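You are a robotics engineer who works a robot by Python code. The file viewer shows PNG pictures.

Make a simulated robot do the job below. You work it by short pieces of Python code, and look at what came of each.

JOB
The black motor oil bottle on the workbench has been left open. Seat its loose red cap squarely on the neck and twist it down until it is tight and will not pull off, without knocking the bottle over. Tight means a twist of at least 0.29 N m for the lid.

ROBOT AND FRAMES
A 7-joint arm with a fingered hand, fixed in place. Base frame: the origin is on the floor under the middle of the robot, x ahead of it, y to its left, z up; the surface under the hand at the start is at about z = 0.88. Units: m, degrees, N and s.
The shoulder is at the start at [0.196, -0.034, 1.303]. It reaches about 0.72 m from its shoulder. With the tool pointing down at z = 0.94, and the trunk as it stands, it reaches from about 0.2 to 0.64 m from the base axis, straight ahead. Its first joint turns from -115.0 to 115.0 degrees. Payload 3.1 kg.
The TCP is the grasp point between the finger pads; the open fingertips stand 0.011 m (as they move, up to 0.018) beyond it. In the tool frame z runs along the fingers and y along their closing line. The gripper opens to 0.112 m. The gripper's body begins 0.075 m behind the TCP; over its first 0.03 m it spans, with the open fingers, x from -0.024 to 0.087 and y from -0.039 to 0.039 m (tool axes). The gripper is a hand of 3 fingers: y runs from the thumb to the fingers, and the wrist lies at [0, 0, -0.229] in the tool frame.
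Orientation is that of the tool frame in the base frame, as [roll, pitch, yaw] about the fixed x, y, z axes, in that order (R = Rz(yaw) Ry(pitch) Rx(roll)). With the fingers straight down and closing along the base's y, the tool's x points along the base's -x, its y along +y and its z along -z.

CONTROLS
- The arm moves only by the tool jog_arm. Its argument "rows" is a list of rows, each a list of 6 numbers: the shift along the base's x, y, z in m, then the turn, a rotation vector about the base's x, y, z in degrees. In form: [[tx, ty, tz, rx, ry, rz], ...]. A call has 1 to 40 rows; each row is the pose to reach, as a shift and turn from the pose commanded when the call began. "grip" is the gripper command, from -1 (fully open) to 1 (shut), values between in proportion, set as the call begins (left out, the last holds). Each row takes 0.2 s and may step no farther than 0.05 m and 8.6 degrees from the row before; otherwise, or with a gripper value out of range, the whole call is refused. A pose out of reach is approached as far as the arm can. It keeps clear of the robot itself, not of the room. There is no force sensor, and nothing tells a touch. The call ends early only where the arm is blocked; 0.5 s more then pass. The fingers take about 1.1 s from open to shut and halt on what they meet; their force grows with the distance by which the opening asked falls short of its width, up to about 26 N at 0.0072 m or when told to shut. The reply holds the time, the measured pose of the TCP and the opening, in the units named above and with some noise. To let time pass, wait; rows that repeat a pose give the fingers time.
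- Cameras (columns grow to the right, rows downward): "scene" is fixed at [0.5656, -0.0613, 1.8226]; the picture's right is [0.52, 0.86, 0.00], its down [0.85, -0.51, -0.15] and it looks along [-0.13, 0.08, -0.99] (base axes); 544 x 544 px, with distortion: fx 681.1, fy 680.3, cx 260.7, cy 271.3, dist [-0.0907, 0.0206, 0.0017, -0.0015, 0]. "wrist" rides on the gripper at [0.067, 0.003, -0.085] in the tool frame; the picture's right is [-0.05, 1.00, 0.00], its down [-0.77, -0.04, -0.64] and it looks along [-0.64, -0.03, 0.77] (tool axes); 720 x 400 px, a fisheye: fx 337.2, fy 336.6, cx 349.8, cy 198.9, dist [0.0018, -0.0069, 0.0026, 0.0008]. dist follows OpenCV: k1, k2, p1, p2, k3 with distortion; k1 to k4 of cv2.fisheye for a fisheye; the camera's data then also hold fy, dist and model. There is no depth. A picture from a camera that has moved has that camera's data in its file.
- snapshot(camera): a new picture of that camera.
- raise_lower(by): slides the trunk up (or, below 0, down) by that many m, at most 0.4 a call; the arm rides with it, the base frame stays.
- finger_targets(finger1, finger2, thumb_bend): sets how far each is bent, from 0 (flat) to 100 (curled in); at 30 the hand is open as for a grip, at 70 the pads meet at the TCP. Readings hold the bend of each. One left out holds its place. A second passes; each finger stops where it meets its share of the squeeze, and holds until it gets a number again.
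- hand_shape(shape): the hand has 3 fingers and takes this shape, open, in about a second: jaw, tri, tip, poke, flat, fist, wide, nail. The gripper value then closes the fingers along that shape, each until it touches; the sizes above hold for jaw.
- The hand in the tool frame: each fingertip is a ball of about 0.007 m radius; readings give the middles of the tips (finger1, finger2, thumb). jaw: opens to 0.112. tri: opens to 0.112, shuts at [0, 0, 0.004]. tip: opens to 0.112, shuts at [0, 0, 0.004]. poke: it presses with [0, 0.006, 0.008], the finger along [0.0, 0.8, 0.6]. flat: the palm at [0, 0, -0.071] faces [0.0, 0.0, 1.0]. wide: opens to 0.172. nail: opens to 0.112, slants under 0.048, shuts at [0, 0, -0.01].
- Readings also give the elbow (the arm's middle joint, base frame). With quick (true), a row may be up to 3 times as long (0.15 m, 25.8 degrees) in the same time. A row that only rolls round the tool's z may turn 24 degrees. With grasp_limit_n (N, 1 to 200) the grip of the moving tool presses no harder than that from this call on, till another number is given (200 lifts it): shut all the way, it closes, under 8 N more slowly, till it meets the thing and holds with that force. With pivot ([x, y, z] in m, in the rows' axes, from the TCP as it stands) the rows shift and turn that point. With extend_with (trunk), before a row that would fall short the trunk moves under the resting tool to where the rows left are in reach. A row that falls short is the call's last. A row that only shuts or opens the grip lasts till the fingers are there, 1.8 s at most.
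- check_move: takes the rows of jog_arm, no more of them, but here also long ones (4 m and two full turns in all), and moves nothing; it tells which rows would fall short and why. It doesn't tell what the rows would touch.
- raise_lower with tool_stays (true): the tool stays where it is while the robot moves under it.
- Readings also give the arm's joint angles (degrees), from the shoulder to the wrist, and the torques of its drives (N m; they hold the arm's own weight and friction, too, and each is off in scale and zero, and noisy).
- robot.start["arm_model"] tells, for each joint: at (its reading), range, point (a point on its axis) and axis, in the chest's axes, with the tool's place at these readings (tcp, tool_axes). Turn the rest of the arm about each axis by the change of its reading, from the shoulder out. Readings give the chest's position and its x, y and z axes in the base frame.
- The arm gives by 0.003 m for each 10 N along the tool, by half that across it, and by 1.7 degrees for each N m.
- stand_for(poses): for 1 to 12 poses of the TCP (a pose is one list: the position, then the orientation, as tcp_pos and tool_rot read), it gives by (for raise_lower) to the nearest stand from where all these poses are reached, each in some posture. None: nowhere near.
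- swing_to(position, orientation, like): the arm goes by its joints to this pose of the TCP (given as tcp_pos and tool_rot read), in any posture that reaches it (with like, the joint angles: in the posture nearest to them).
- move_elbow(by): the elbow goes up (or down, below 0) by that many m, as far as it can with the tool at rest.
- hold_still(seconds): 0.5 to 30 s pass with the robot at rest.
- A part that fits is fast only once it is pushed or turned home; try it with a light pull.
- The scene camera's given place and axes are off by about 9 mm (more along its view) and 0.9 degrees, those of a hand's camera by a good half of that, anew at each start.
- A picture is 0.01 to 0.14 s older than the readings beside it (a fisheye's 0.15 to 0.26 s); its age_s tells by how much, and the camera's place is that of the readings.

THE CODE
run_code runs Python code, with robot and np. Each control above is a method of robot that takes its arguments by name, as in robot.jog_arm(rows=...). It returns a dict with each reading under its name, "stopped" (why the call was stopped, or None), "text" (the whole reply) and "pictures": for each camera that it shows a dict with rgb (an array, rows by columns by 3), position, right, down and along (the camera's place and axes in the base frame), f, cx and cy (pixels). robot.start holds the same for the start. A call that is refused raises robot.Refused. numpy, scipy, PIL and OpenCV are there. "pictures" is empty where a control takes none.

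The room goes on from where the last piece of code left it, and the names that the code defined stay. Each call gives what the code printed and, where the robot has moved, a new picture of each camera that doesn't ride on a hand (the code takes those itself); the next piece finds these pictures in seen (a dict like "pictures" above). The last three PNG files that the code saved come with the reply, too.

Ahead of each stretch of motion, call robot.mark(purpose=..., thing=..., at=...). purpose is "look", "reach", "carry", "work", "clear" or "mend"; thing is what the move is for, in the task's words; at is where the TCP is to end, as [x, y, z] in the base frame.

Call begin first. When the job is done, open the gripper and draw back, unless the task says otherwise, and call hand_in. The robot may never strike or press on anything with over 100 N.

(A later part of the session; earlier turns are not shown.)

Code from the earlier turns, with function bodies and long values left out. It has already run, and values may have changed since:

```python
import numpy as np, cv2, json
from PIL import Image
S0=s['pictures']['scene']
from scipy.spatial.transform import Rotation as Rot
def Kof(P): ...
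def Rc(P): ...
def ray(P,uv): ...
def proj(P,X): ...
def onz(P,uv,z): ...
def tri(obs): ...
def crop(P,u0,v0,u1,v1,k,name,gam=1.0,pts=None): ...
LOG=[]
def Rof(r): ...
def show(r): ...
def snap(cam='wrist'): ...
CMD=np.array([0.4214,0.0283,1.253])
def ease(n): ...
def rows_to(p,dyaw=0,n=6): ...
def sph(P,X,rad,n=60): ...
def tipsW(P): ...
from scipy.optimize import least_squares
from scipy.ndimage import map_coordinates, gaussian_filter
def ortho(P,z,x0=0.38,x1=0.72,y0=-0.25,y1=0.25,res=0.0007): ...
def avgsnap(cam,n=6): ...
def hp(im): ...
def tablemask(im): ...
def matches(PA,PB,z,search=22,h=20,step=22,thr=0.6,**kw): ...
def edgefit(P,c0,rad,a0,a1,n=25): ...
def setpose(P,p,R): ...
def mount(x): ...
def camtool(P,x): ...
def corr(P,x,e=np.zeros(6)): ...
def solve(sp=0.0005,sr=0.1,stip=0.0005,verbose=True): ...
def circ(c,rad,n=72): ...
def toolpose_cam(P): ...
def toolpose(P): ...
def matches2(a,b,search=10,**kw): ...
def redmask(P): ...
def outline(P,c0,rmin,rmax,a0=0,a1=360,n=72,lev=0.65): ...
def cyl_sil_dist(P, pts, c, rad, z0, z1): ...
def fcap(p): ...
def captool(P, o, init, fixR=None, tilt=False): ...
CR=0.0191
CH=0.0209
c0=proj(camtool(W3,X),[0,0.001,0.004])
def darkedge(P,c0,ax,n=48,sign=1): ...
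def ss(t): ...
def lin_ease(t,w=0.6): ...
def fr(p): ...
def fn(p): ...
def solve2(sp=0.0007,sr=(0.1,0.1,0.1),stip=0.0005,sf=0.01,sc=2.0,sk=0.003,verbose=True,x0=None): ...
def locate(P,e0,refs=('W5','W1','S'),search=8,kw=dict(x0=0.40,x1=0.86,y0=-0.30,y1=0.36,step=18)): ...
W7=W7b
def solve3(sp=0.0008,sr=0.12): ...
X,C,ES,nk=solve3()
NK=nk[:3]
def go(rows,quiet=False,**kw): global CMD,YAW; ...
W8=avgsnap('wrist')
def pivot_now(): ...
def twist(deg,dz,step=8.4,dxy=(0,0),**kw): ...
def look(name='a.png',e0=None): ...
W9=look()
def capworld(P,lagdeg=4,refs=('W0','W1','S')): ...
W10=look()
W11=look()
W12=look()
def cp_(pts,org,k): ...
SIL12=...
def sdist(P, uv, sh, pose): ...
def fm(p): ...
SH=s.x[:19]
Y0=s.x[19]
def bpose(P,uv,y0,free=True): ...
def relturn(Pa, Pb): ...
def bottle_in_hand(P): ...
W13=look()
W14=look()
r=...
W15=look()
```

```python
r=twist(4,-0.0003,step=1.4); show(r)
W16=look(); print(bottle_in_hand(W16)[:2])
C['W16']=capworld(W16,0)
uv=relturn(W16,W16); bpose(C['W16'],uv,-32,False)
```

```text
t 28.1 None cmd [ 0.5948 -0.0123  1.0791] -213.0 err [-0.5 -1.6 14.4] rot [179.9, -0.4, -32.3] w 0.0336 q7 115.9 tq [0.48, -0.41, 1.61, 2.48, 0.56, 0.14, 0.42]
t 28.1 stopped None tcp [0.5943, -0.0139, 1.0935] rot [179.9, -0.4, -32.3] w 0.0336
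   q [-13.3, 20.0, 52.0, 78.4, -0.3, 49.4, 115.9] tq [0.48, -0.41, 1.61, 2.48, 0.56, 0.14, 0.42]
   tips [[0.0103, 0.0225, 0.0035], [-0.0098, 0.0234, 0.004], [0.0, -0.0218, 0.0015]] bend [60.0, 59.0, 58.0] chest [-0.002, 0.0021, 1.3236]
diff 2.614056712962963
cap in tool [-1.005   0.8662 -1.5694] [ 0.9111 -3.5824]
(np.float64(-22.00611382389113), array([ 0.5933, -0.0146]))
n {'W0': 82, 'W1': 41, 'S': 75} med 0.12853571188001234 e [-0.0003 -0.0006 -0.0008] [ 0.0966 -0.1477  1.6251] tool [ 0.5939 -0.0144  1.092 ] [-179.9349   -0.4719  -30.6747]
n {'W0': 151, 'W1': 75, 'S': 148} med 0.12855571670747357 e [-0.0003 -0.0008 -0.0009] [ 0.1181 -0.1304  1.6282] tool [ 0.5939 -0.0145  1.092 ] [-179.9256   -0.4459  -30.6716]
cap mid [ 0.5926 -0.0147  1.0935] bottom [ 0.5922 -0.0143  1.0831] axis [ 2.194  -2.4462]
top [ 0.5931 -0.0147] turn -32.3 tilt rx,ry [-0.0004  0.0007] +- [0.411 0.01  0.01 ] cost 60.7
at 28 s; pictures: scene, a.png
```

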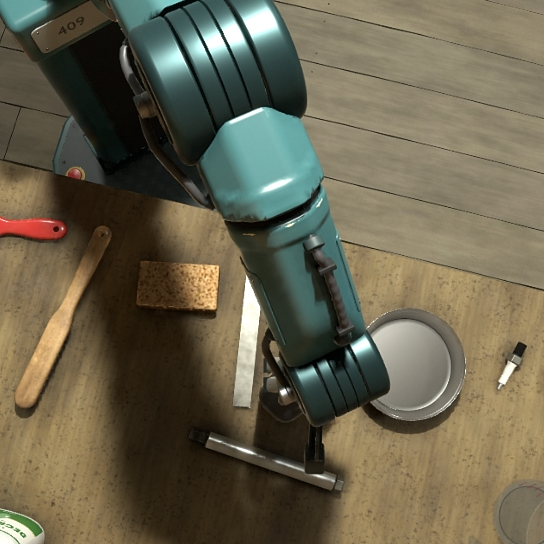

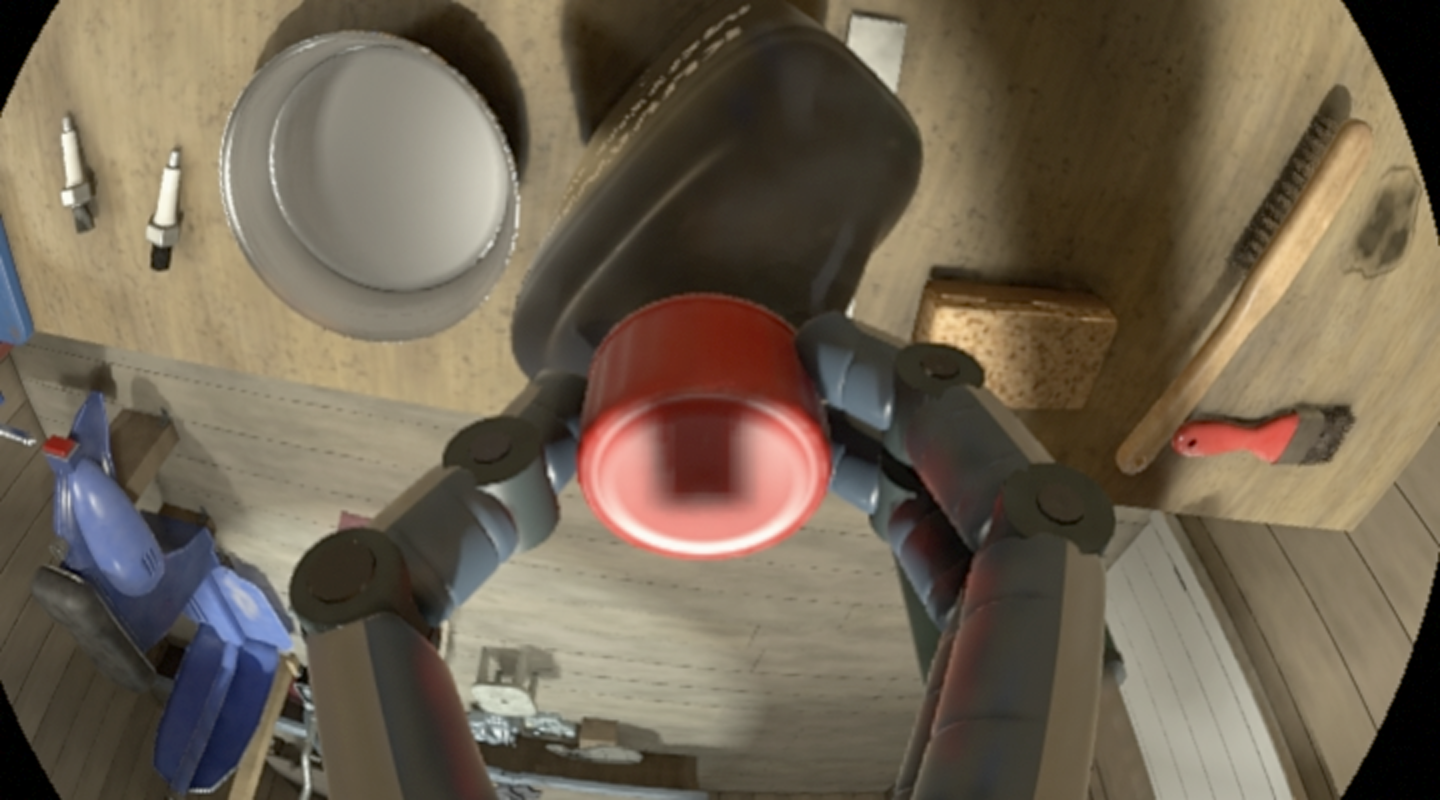

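```python
W16b=avgsnap('wrist',10);W16b['r']=W16['r']
def unwrap(P):
    o=outline(P,c0,45,90,n=180);pc,_=captool(P,o,[0,0,0.004]); Ct=camtool(P,X)
    th=np.radians(np.arange(-65,65,0.125)); zs=np.linspace(CH/2,-CH/2,120)
    T,Z=np.meshgrid(th,zs); pts=np.c_[(CR*np.cos(T)).ravel(),(CR*np.sin(T)).ravel(),Z.ravel()]+pc
    uv=proj(Ct,pts).reshape(T.shape+(2,)).astype(np.float32)
    im=cv2.remap(P['rgb'].astype(np.float32),uv[...,0],uv[...,1],cv2.INTER_CUBIC).mean(2)
    h=np.log(im+5); h=gaussian_filter(h,(6,2))-gaussian_filter(h,(6,25)); return np.clip(128+h*1800,0,255).astype(np.uint8)
Image.fromarray(np.vstack([unwrap(P) for P in (W8,W10,W11,W12,W14,W15,W16b)])).save('a.png')
def topview(P):
    o=outline(P,c0,45,90,n=180);pc,_=captool(P,o,[0,0,0.004]); Ct=camtool(P,X)
    g=np.linspace(-0.02,0.02,300);A,B=np.meshgrid(-g,g,indexing='ij');pts=np.c_[A.ravel(),B.ravel(),np.full(A.size,-CH/2+0.0005)]+pc
    uv=proj(Ct,pts).reshape(A.shape+(2,)).astype(np.float32)
    im=cv2.remap(P['rgb'].astype(np.float32),uv[...,0],uv[...,1],cv2.INTER_CUBIC).mean(2)
    h=np.log(im+5); h=gaussian_filter(h,1)-gaussian_filter(h,7); return np.clip(128+h*1800,0,255).astype(np.uint8)
tv=[topview(P) for P in (W7,W8,W9,W10,W11,W12,W15,W16b)]
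Image.fromarray(np.vstack([np.hstack(tv[:4]),np.hstack(tv[4:])])).save('b.png')
```

```text
diff 2.899071759259259
at 28 s; pictures: a.png, b.png
```

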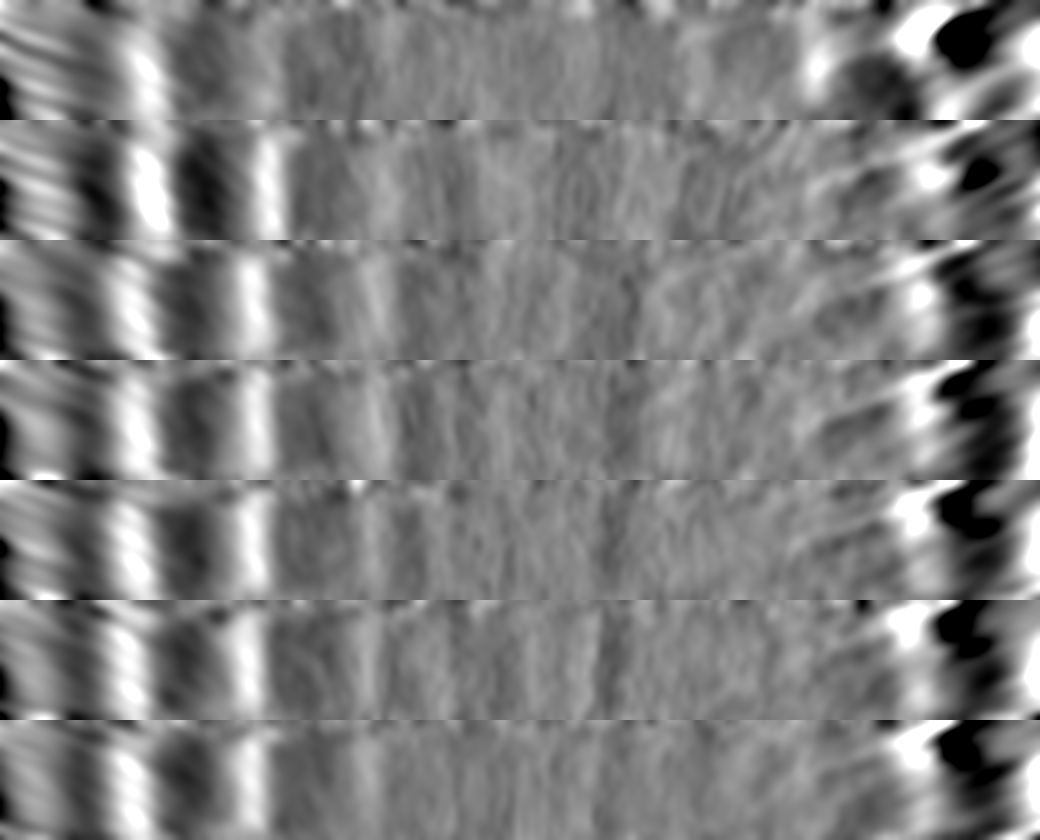

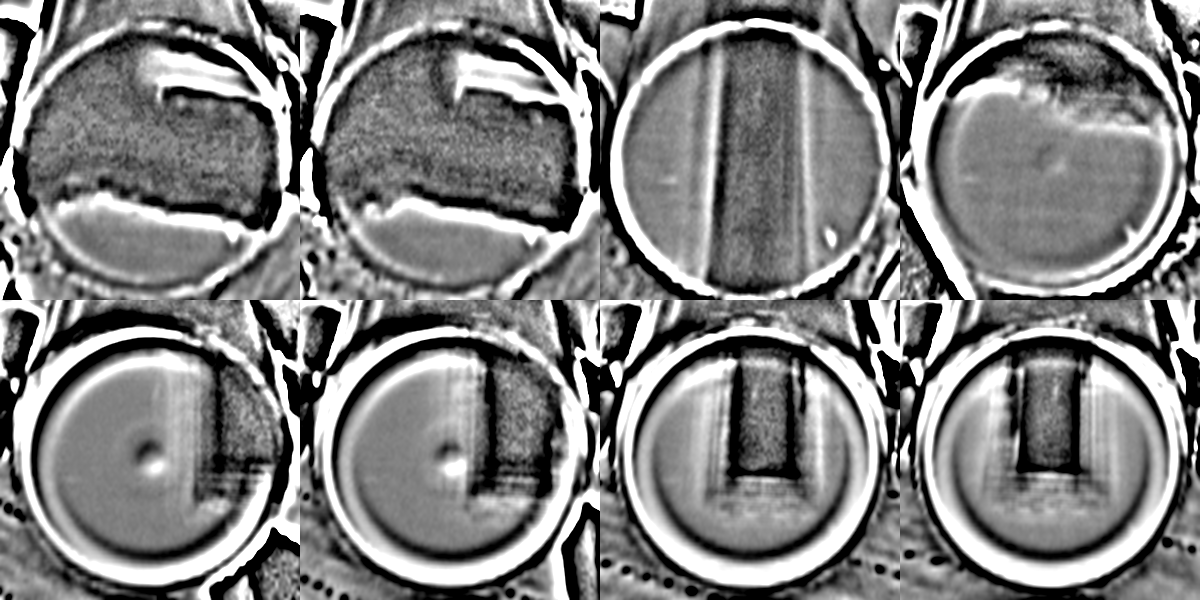

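```python
r=go([[0.0001,0,-0.0014,0,0,0],[0.0002,-0.0001,-0.0026,0,0,-1],[0.0002,-0.0001,-0.0029,0,0,-2.4],[0.0002,-0.0001,-0.003,0,0,-3.8],[0.0002,-0.0001,-0.003,0,0,-5]],pivot=pivot_now()); show(r)
W17=look(); print(bottle_in_hand(W17)[:2])
C['W17']=capworld(W17,0)
uv=relturn(W17,W17); pb=bpose(C['W17'],uv,-35,False)
Image.fromarray(np.vstack([unwrap(P) for P in (W12,W16b,W17)])).save('b.png')
```

```text
t 29.5 None cmd [ 0.595  -0.0125  1.0761] -218.0 err [-1.  -1.4 15.4] rot [-179.8, -0.8, -37.2] w 0.0343 q7 120.5 tq [0.15, 0.5, 4.7, 4.58, 0.39, 0.06, 0.51]
t 29.5 stopped None tcp [0.594, -0.0139, 1.0915] rot [-179.8, -0.8, -37.2] w 0.0343
   q [-13.8, 20.7, 52.2, 78.3, -0.2, 49.0, 120.5] tq [0.15, 0.5, 4.7, 4.58, 0.39, 0.06, 0.51]
   tips [[0.0103, 0.0225, 0.0035], [-0.0103, 0.0228, 0.0027], [0.0, -0.0218, 0.0015]] bend [60.0, 59.0, 58.0] chest [-0.0042, 0.0016, 1.322]
diff 9.932568287037038
cap in tool [-1.0364  0.6638 -2.1377] [ 0.8286 -3.7869]
(np.float64(-25.755435385292945), array([ 0.5981, -0.0137]))
n {'W0': 94, 'W1': 47, 'S': 79} med 0.14208518269798187 e [-0.0001 -0.0004  0.0002] [0.1432 0.0906 0.4424] tool [ 0.5938 -0.0146  1.0914] [-179.749    -0.5955  -36.7181]
n {'W0': 174, 'W1': 85, 'S': 145} med 0.12212024834643011 e [ 0.     -0.0004  0.0002] [0.1448 0.1177 0.4473] tool [ 0.5939 -0.0146  1.0914] [-179.764    -0.5729  -36.7131]
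cap mid [ 0.5926 -0.0145  1.0935] bottom [ 0.5923 -0.014   1.0831] axis [ 1.9394 -2.7728]
top [ 0.5936 -0.0148] turn -33.2 tilt rx,ry [-0.0002  0.0005] +- [0.348 0.01  0.01 ] cost 82.9
at 29 s; pictures: scene, a.png, b.png
```

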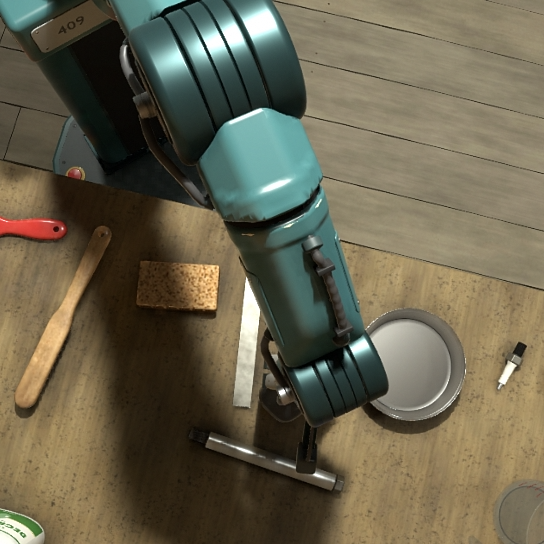

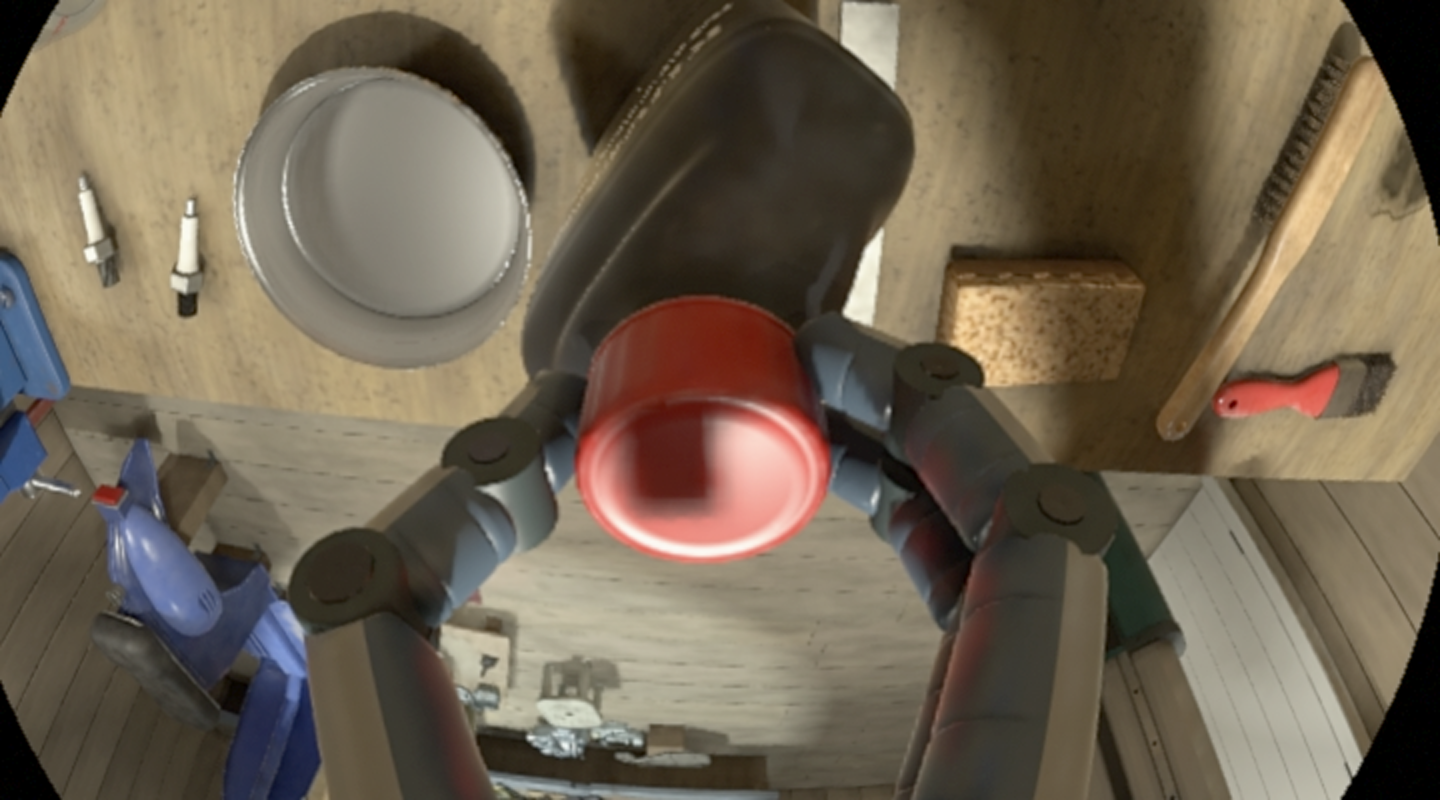

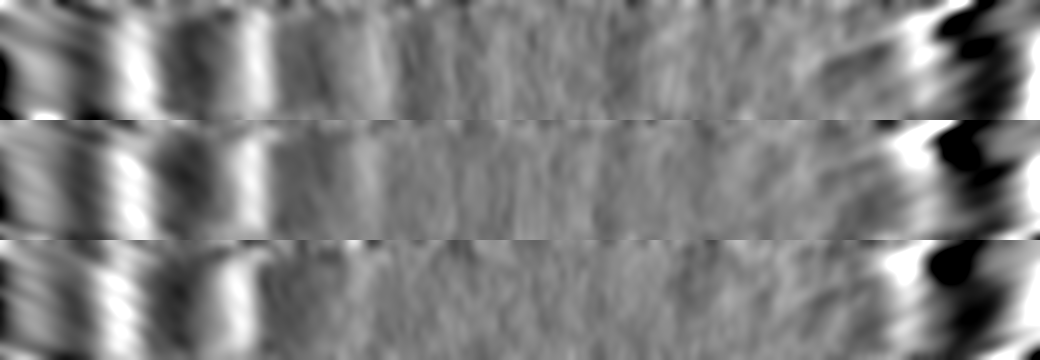

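```python
robot.mark(purpose='mend',thing='motor oil bottle',at=[0.594,-0.013,1.098])
dz=1.0995-CMD[2]; rows=[]
for f_,yw in ((0.15,0.4),(0.42,0.7),(0.68,0.7),(0.88,0.7),(1,2),(1,8),(1,16),(1,24),(1,30.5),(1,33.5),(1,34.2)):
    rows.append([-0.0008*f_,0.0004*f_,dz*f_,0,0,yw])
r=go(rows,pivot=pivot_now()); show(r)
W18=look(); C['W18']=capworld(W18,0)
oo=[ortho(C['S'],1.035,0.52,0.67,-0.09,0.06,0.0003)[0],ortho(C['W10'],1.035,0.52,0.67,-0.09,0.06,0.0003)[0],ortho(C['W18'],1.04,0.52,0.67,-0.09,0.06,0.0003)[0]]
Image.fromarray((255*(np.hstack(oo)/255)**0.6).astype(np.uint8)).save('b.png')
```

```text
t 31.8 None cmd [ 0.5941 -0.0116  1.0995] -183.8 err [-0.4 -0.3 -1.4] rot [179.9, 0.0, -4.0] w 0.0325 q7 88.3 tq [0.73, -0.52, -13.4, -4.7, -0.1, -0.03, -0.05]
t 31.8 stopped None tcp [0.5937, -0.0119, 1.0981] rot [179.9, 0.0, -4.0] w 0.0325
   q [-10.5, 16.2, 49.1, 81.7, -0.1, 49.0, 88.3] tq [0.73, -0.52, -13.4, -4.7, -0.1, -0.03, -0.05]
   tips [[0.0108, 0.0233, 0.0043], [-0.0094, 0.0222, 0.004], [-0.0003, -0.0222, 0.0031]] bend [59.0, 59.0, 58.0] chest [0.0043, 0.0018, 1.3216]
diff 4.105626157407407
cap in tool [-0.9015  0.9577  1.5733] [ 0.6705 -4.0307]
n {'W0': 98, 'W1': 72, 'S': 99} med 0.10125541387384641 e [ 0.0011 -0.0014 -0.0004] [ 0.101   0.0066 -0.0462] tool [ 0.5947 -0.0135  1.0975] [-179.9911    0.0541   -3.9816]
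n {'W0': 193, 'W1': 154, 'S': 197} med 0.09657475457028332 e [ 0.001  -0.0015 -0.0004] [ 0.1036 -0.0135 -0.0434] tool [ 0.5946 -0.0135  1.0976] [-179.9871    0.0342   -3.9788]
cap mid [ 0.5936 -0.0144  1.096 ] bottom [ 0.5929 -0.0142  1.0856] axis [ 4.0042 -0.9629]
at 32 s; pictures: scene, a.png, b.png
```

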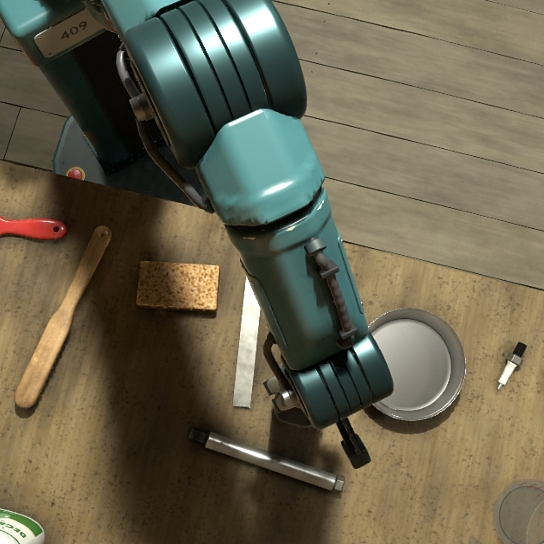

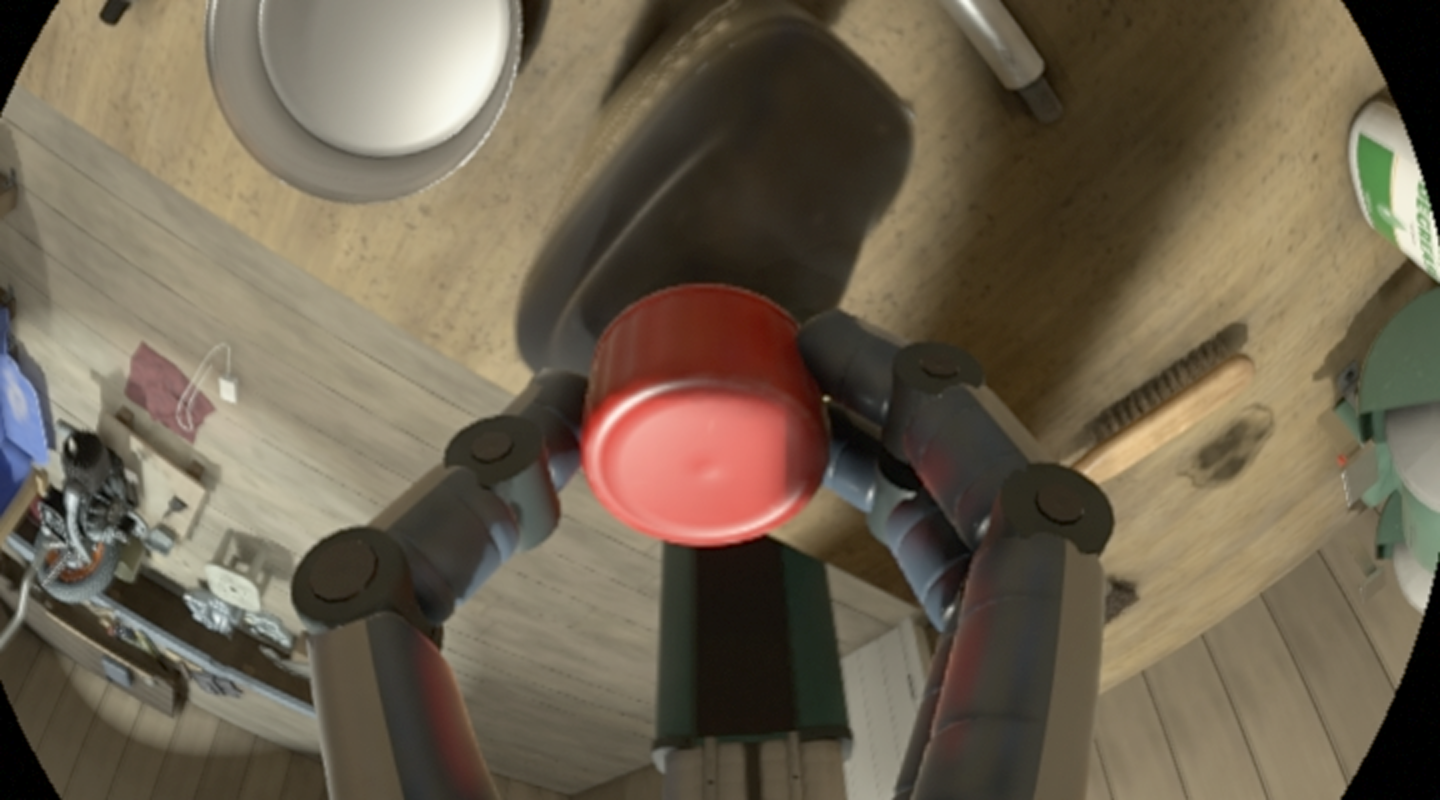

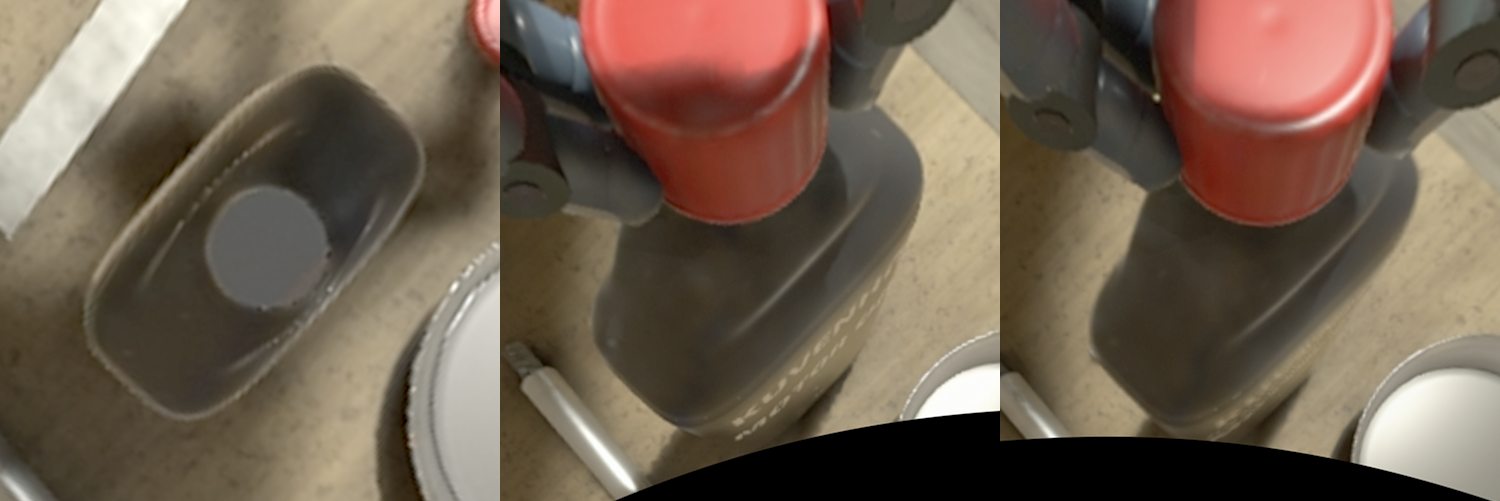

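```python
robot.mark(purpose='carry',thing='motor oil bottle',at=[0.594,-0.012,1.094])
r=go([[0,0,-0.0025,0,0,0],[0,0,-0.005,0,0,0],[0,0,-0.0062,0,0,0]])
assert r['joint torques'][2]>-11.5
robot.mark(purpose='clear',thing='red cap',at=[0.47,0.02,1.24])
r=go([[0]*6],grip=-0.1)
W19=avgsnap('wrist',6);W19['r']=LOG[-1]; crop(W19,0,0,720,400,2,'a.png',0.7)
assert r['grip_width']>0.052
d=np.array([0.47,0.02,1.24])-CMD; n=9
rows=[[d[0]*ss((i-2.5)/6.5),d[1]*ss((i-2.5)/6.5),d[2]*ss(i/8),0,0,0] for i in range(1,n+1)]
print(np.array(rows)[:,:3]+CMD)
print(robot.check_move(rows=np.array(rows,float).tolist())['text'])
r=go(rows,grip=-1); show(r)
S3=avgsnap('scene'); CS3=dict(C['S']);CS3['rgb']=S3['rgb']
oo=[ortho(P,1.035,0.52,0.67,-0.09,0.06,0.0003)[0] for P in (C['S'],CS3)]
Image.fromarray((255*(np.hstack(oo)/255)**0.7).astype(np.uint8)).save('b.png')
Image.fromarray(np.hstack([S0['rgb'],S3['rgb']])).save('c.png')
```

```text
t 33.3 None cmd [ 0.5941 -0.0116  1.0933] -183.8 err [-0.4 -1.2  1.5] rot [179.8, -0.1, -4.0] w 0.0325 q7 88.4 tq [0.46, -0.16, -9.21, -2.17, 0.02, 0.21, 0.0]
t 34.5 None cmd [ 0.5941 -0.0116  1.0933] -183.8 err [-1.7 -1.   0.2] rot [179.9, 0.0, -4.0] w 0.0606 q7 88.3 tq [0.34, -0.39, -9.71, -3.17, 0.01, 0.04, 0.02]
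diff 7.974534722222222
[[ 0.5941 -0.0116  1.0996]
 [ 0.5941 -0.0116  1.1162]
 [ 0.592  -0.0111  1.1397]
 [ 0.5773 -0.0074  1.1666]
 [ 0.5532 -0.0012  1.1936]
 [ 0.5249  0.006   1.2171]
 [ 0.498   0.0129  1.2337]
 [ 0.4779  0.018   1.24  ]
 [ 0.47    0.02    1.24  ]]
every row is in reach
fingertips at the last pose, as now bent (base frame): [[0.476, -0.019, 1.237], [0.456, -0.017, 1.236], [0.471, 0.058, 1.238]]
t 36.8 None cmd [0.47 0.02 1.24] -183.8 err [-0.8 -1.   0.3] rot [179.9, 0.0, -4.0] w 0.1113 q7 88.9 tq [0.24, -0.38, -5.24, -3.47, 0.0, 0.07, 0.01]
t 36.8 stopped None tcp [0.4692, 0.019, 1.2403] rot [179.9, 0.0, -4.0] w 0.1113
   q [-17.2, 22.2, 6.6, 113.2, -0.1, 60.1, 88.9] tq [0.24, -0.38, -5.24, -3.47, 0.0, 0.07, 0.01]
   tips [[0.0104, 0.062, 0.0041], [-0.01, 0.0613, 0.0039], [0.0006, -0.0644, 0.0036]] bend [30.0, 30.0, 29.0] chest [0.0013, 0.0017, 1.3222]
diff 0.8455882352941176
at 37 s; pictures: scene, a.png, b.png, c.png
```

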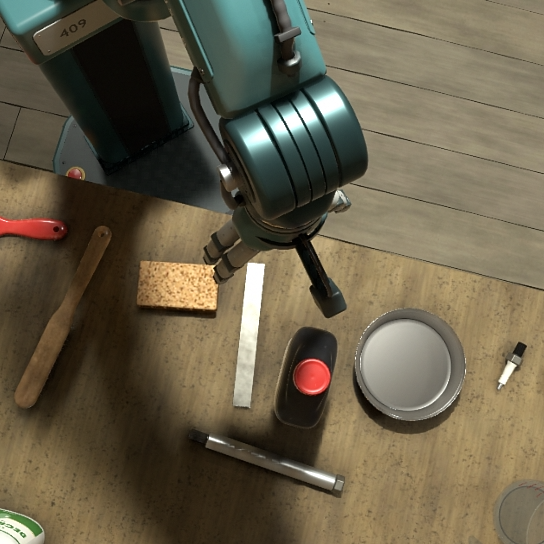

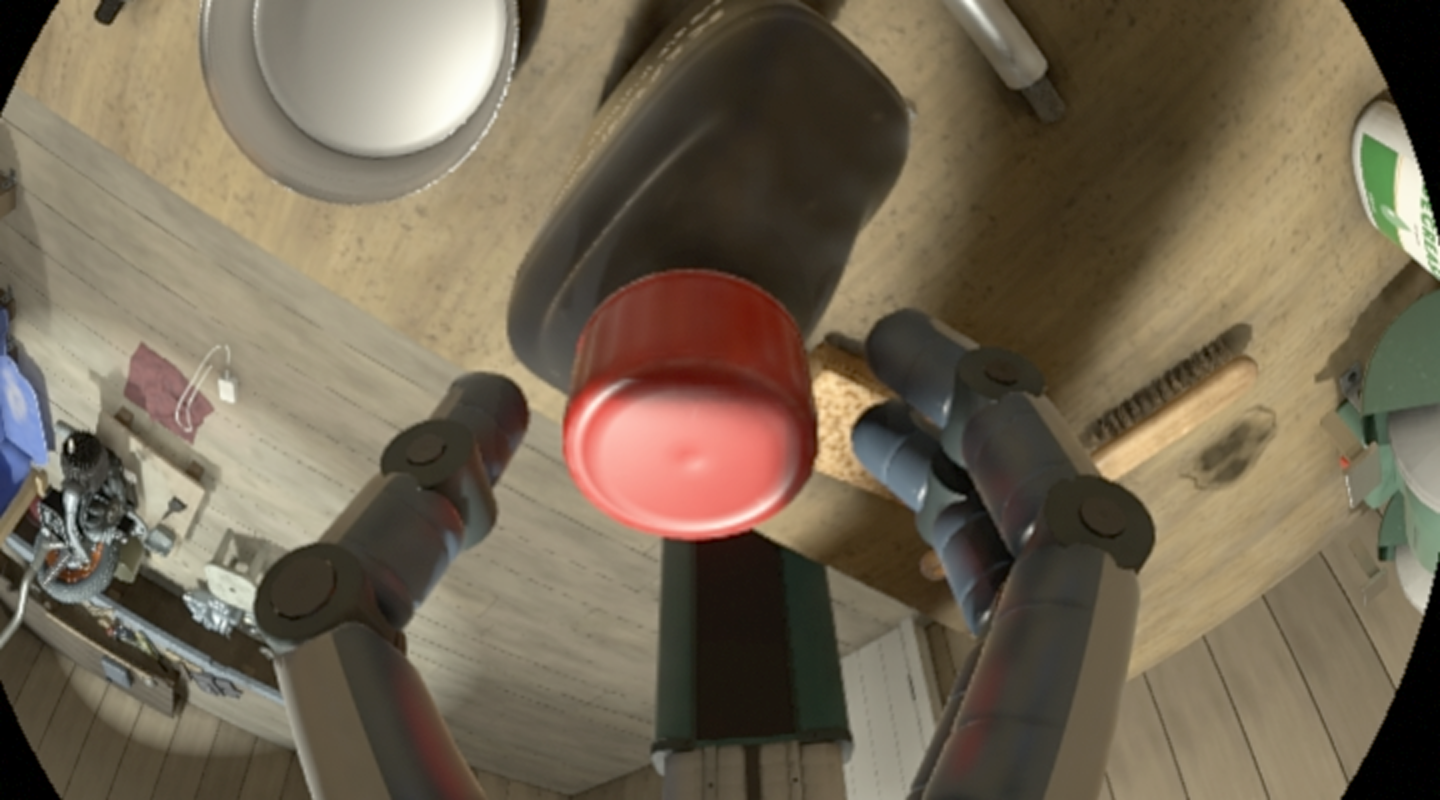

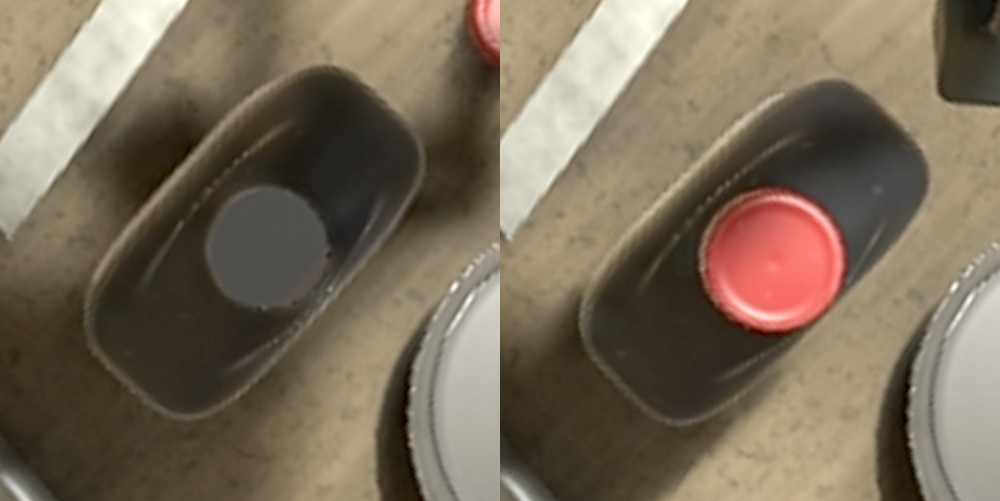

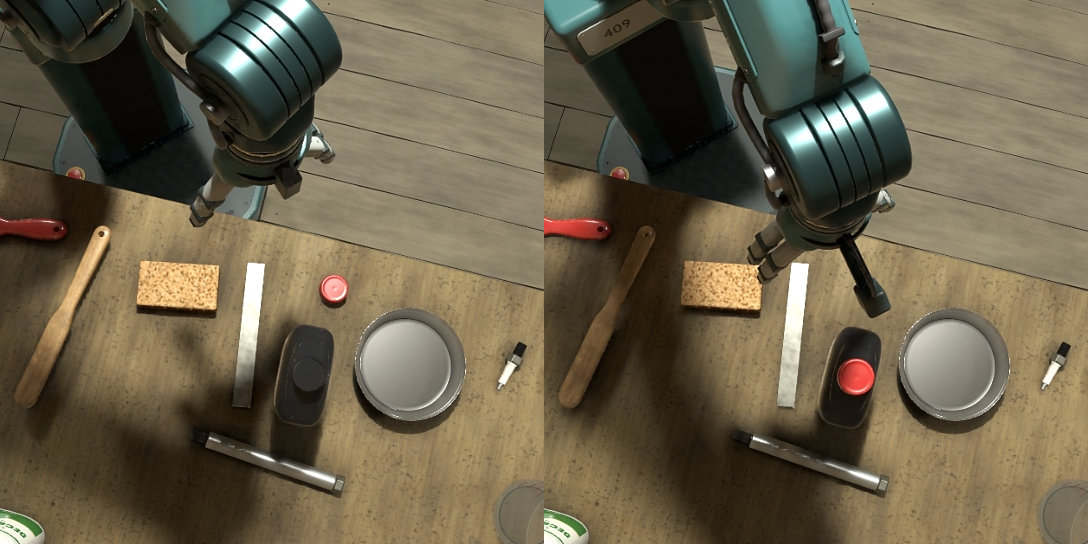

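Request:
hand_in()

```text
Handed in.
```

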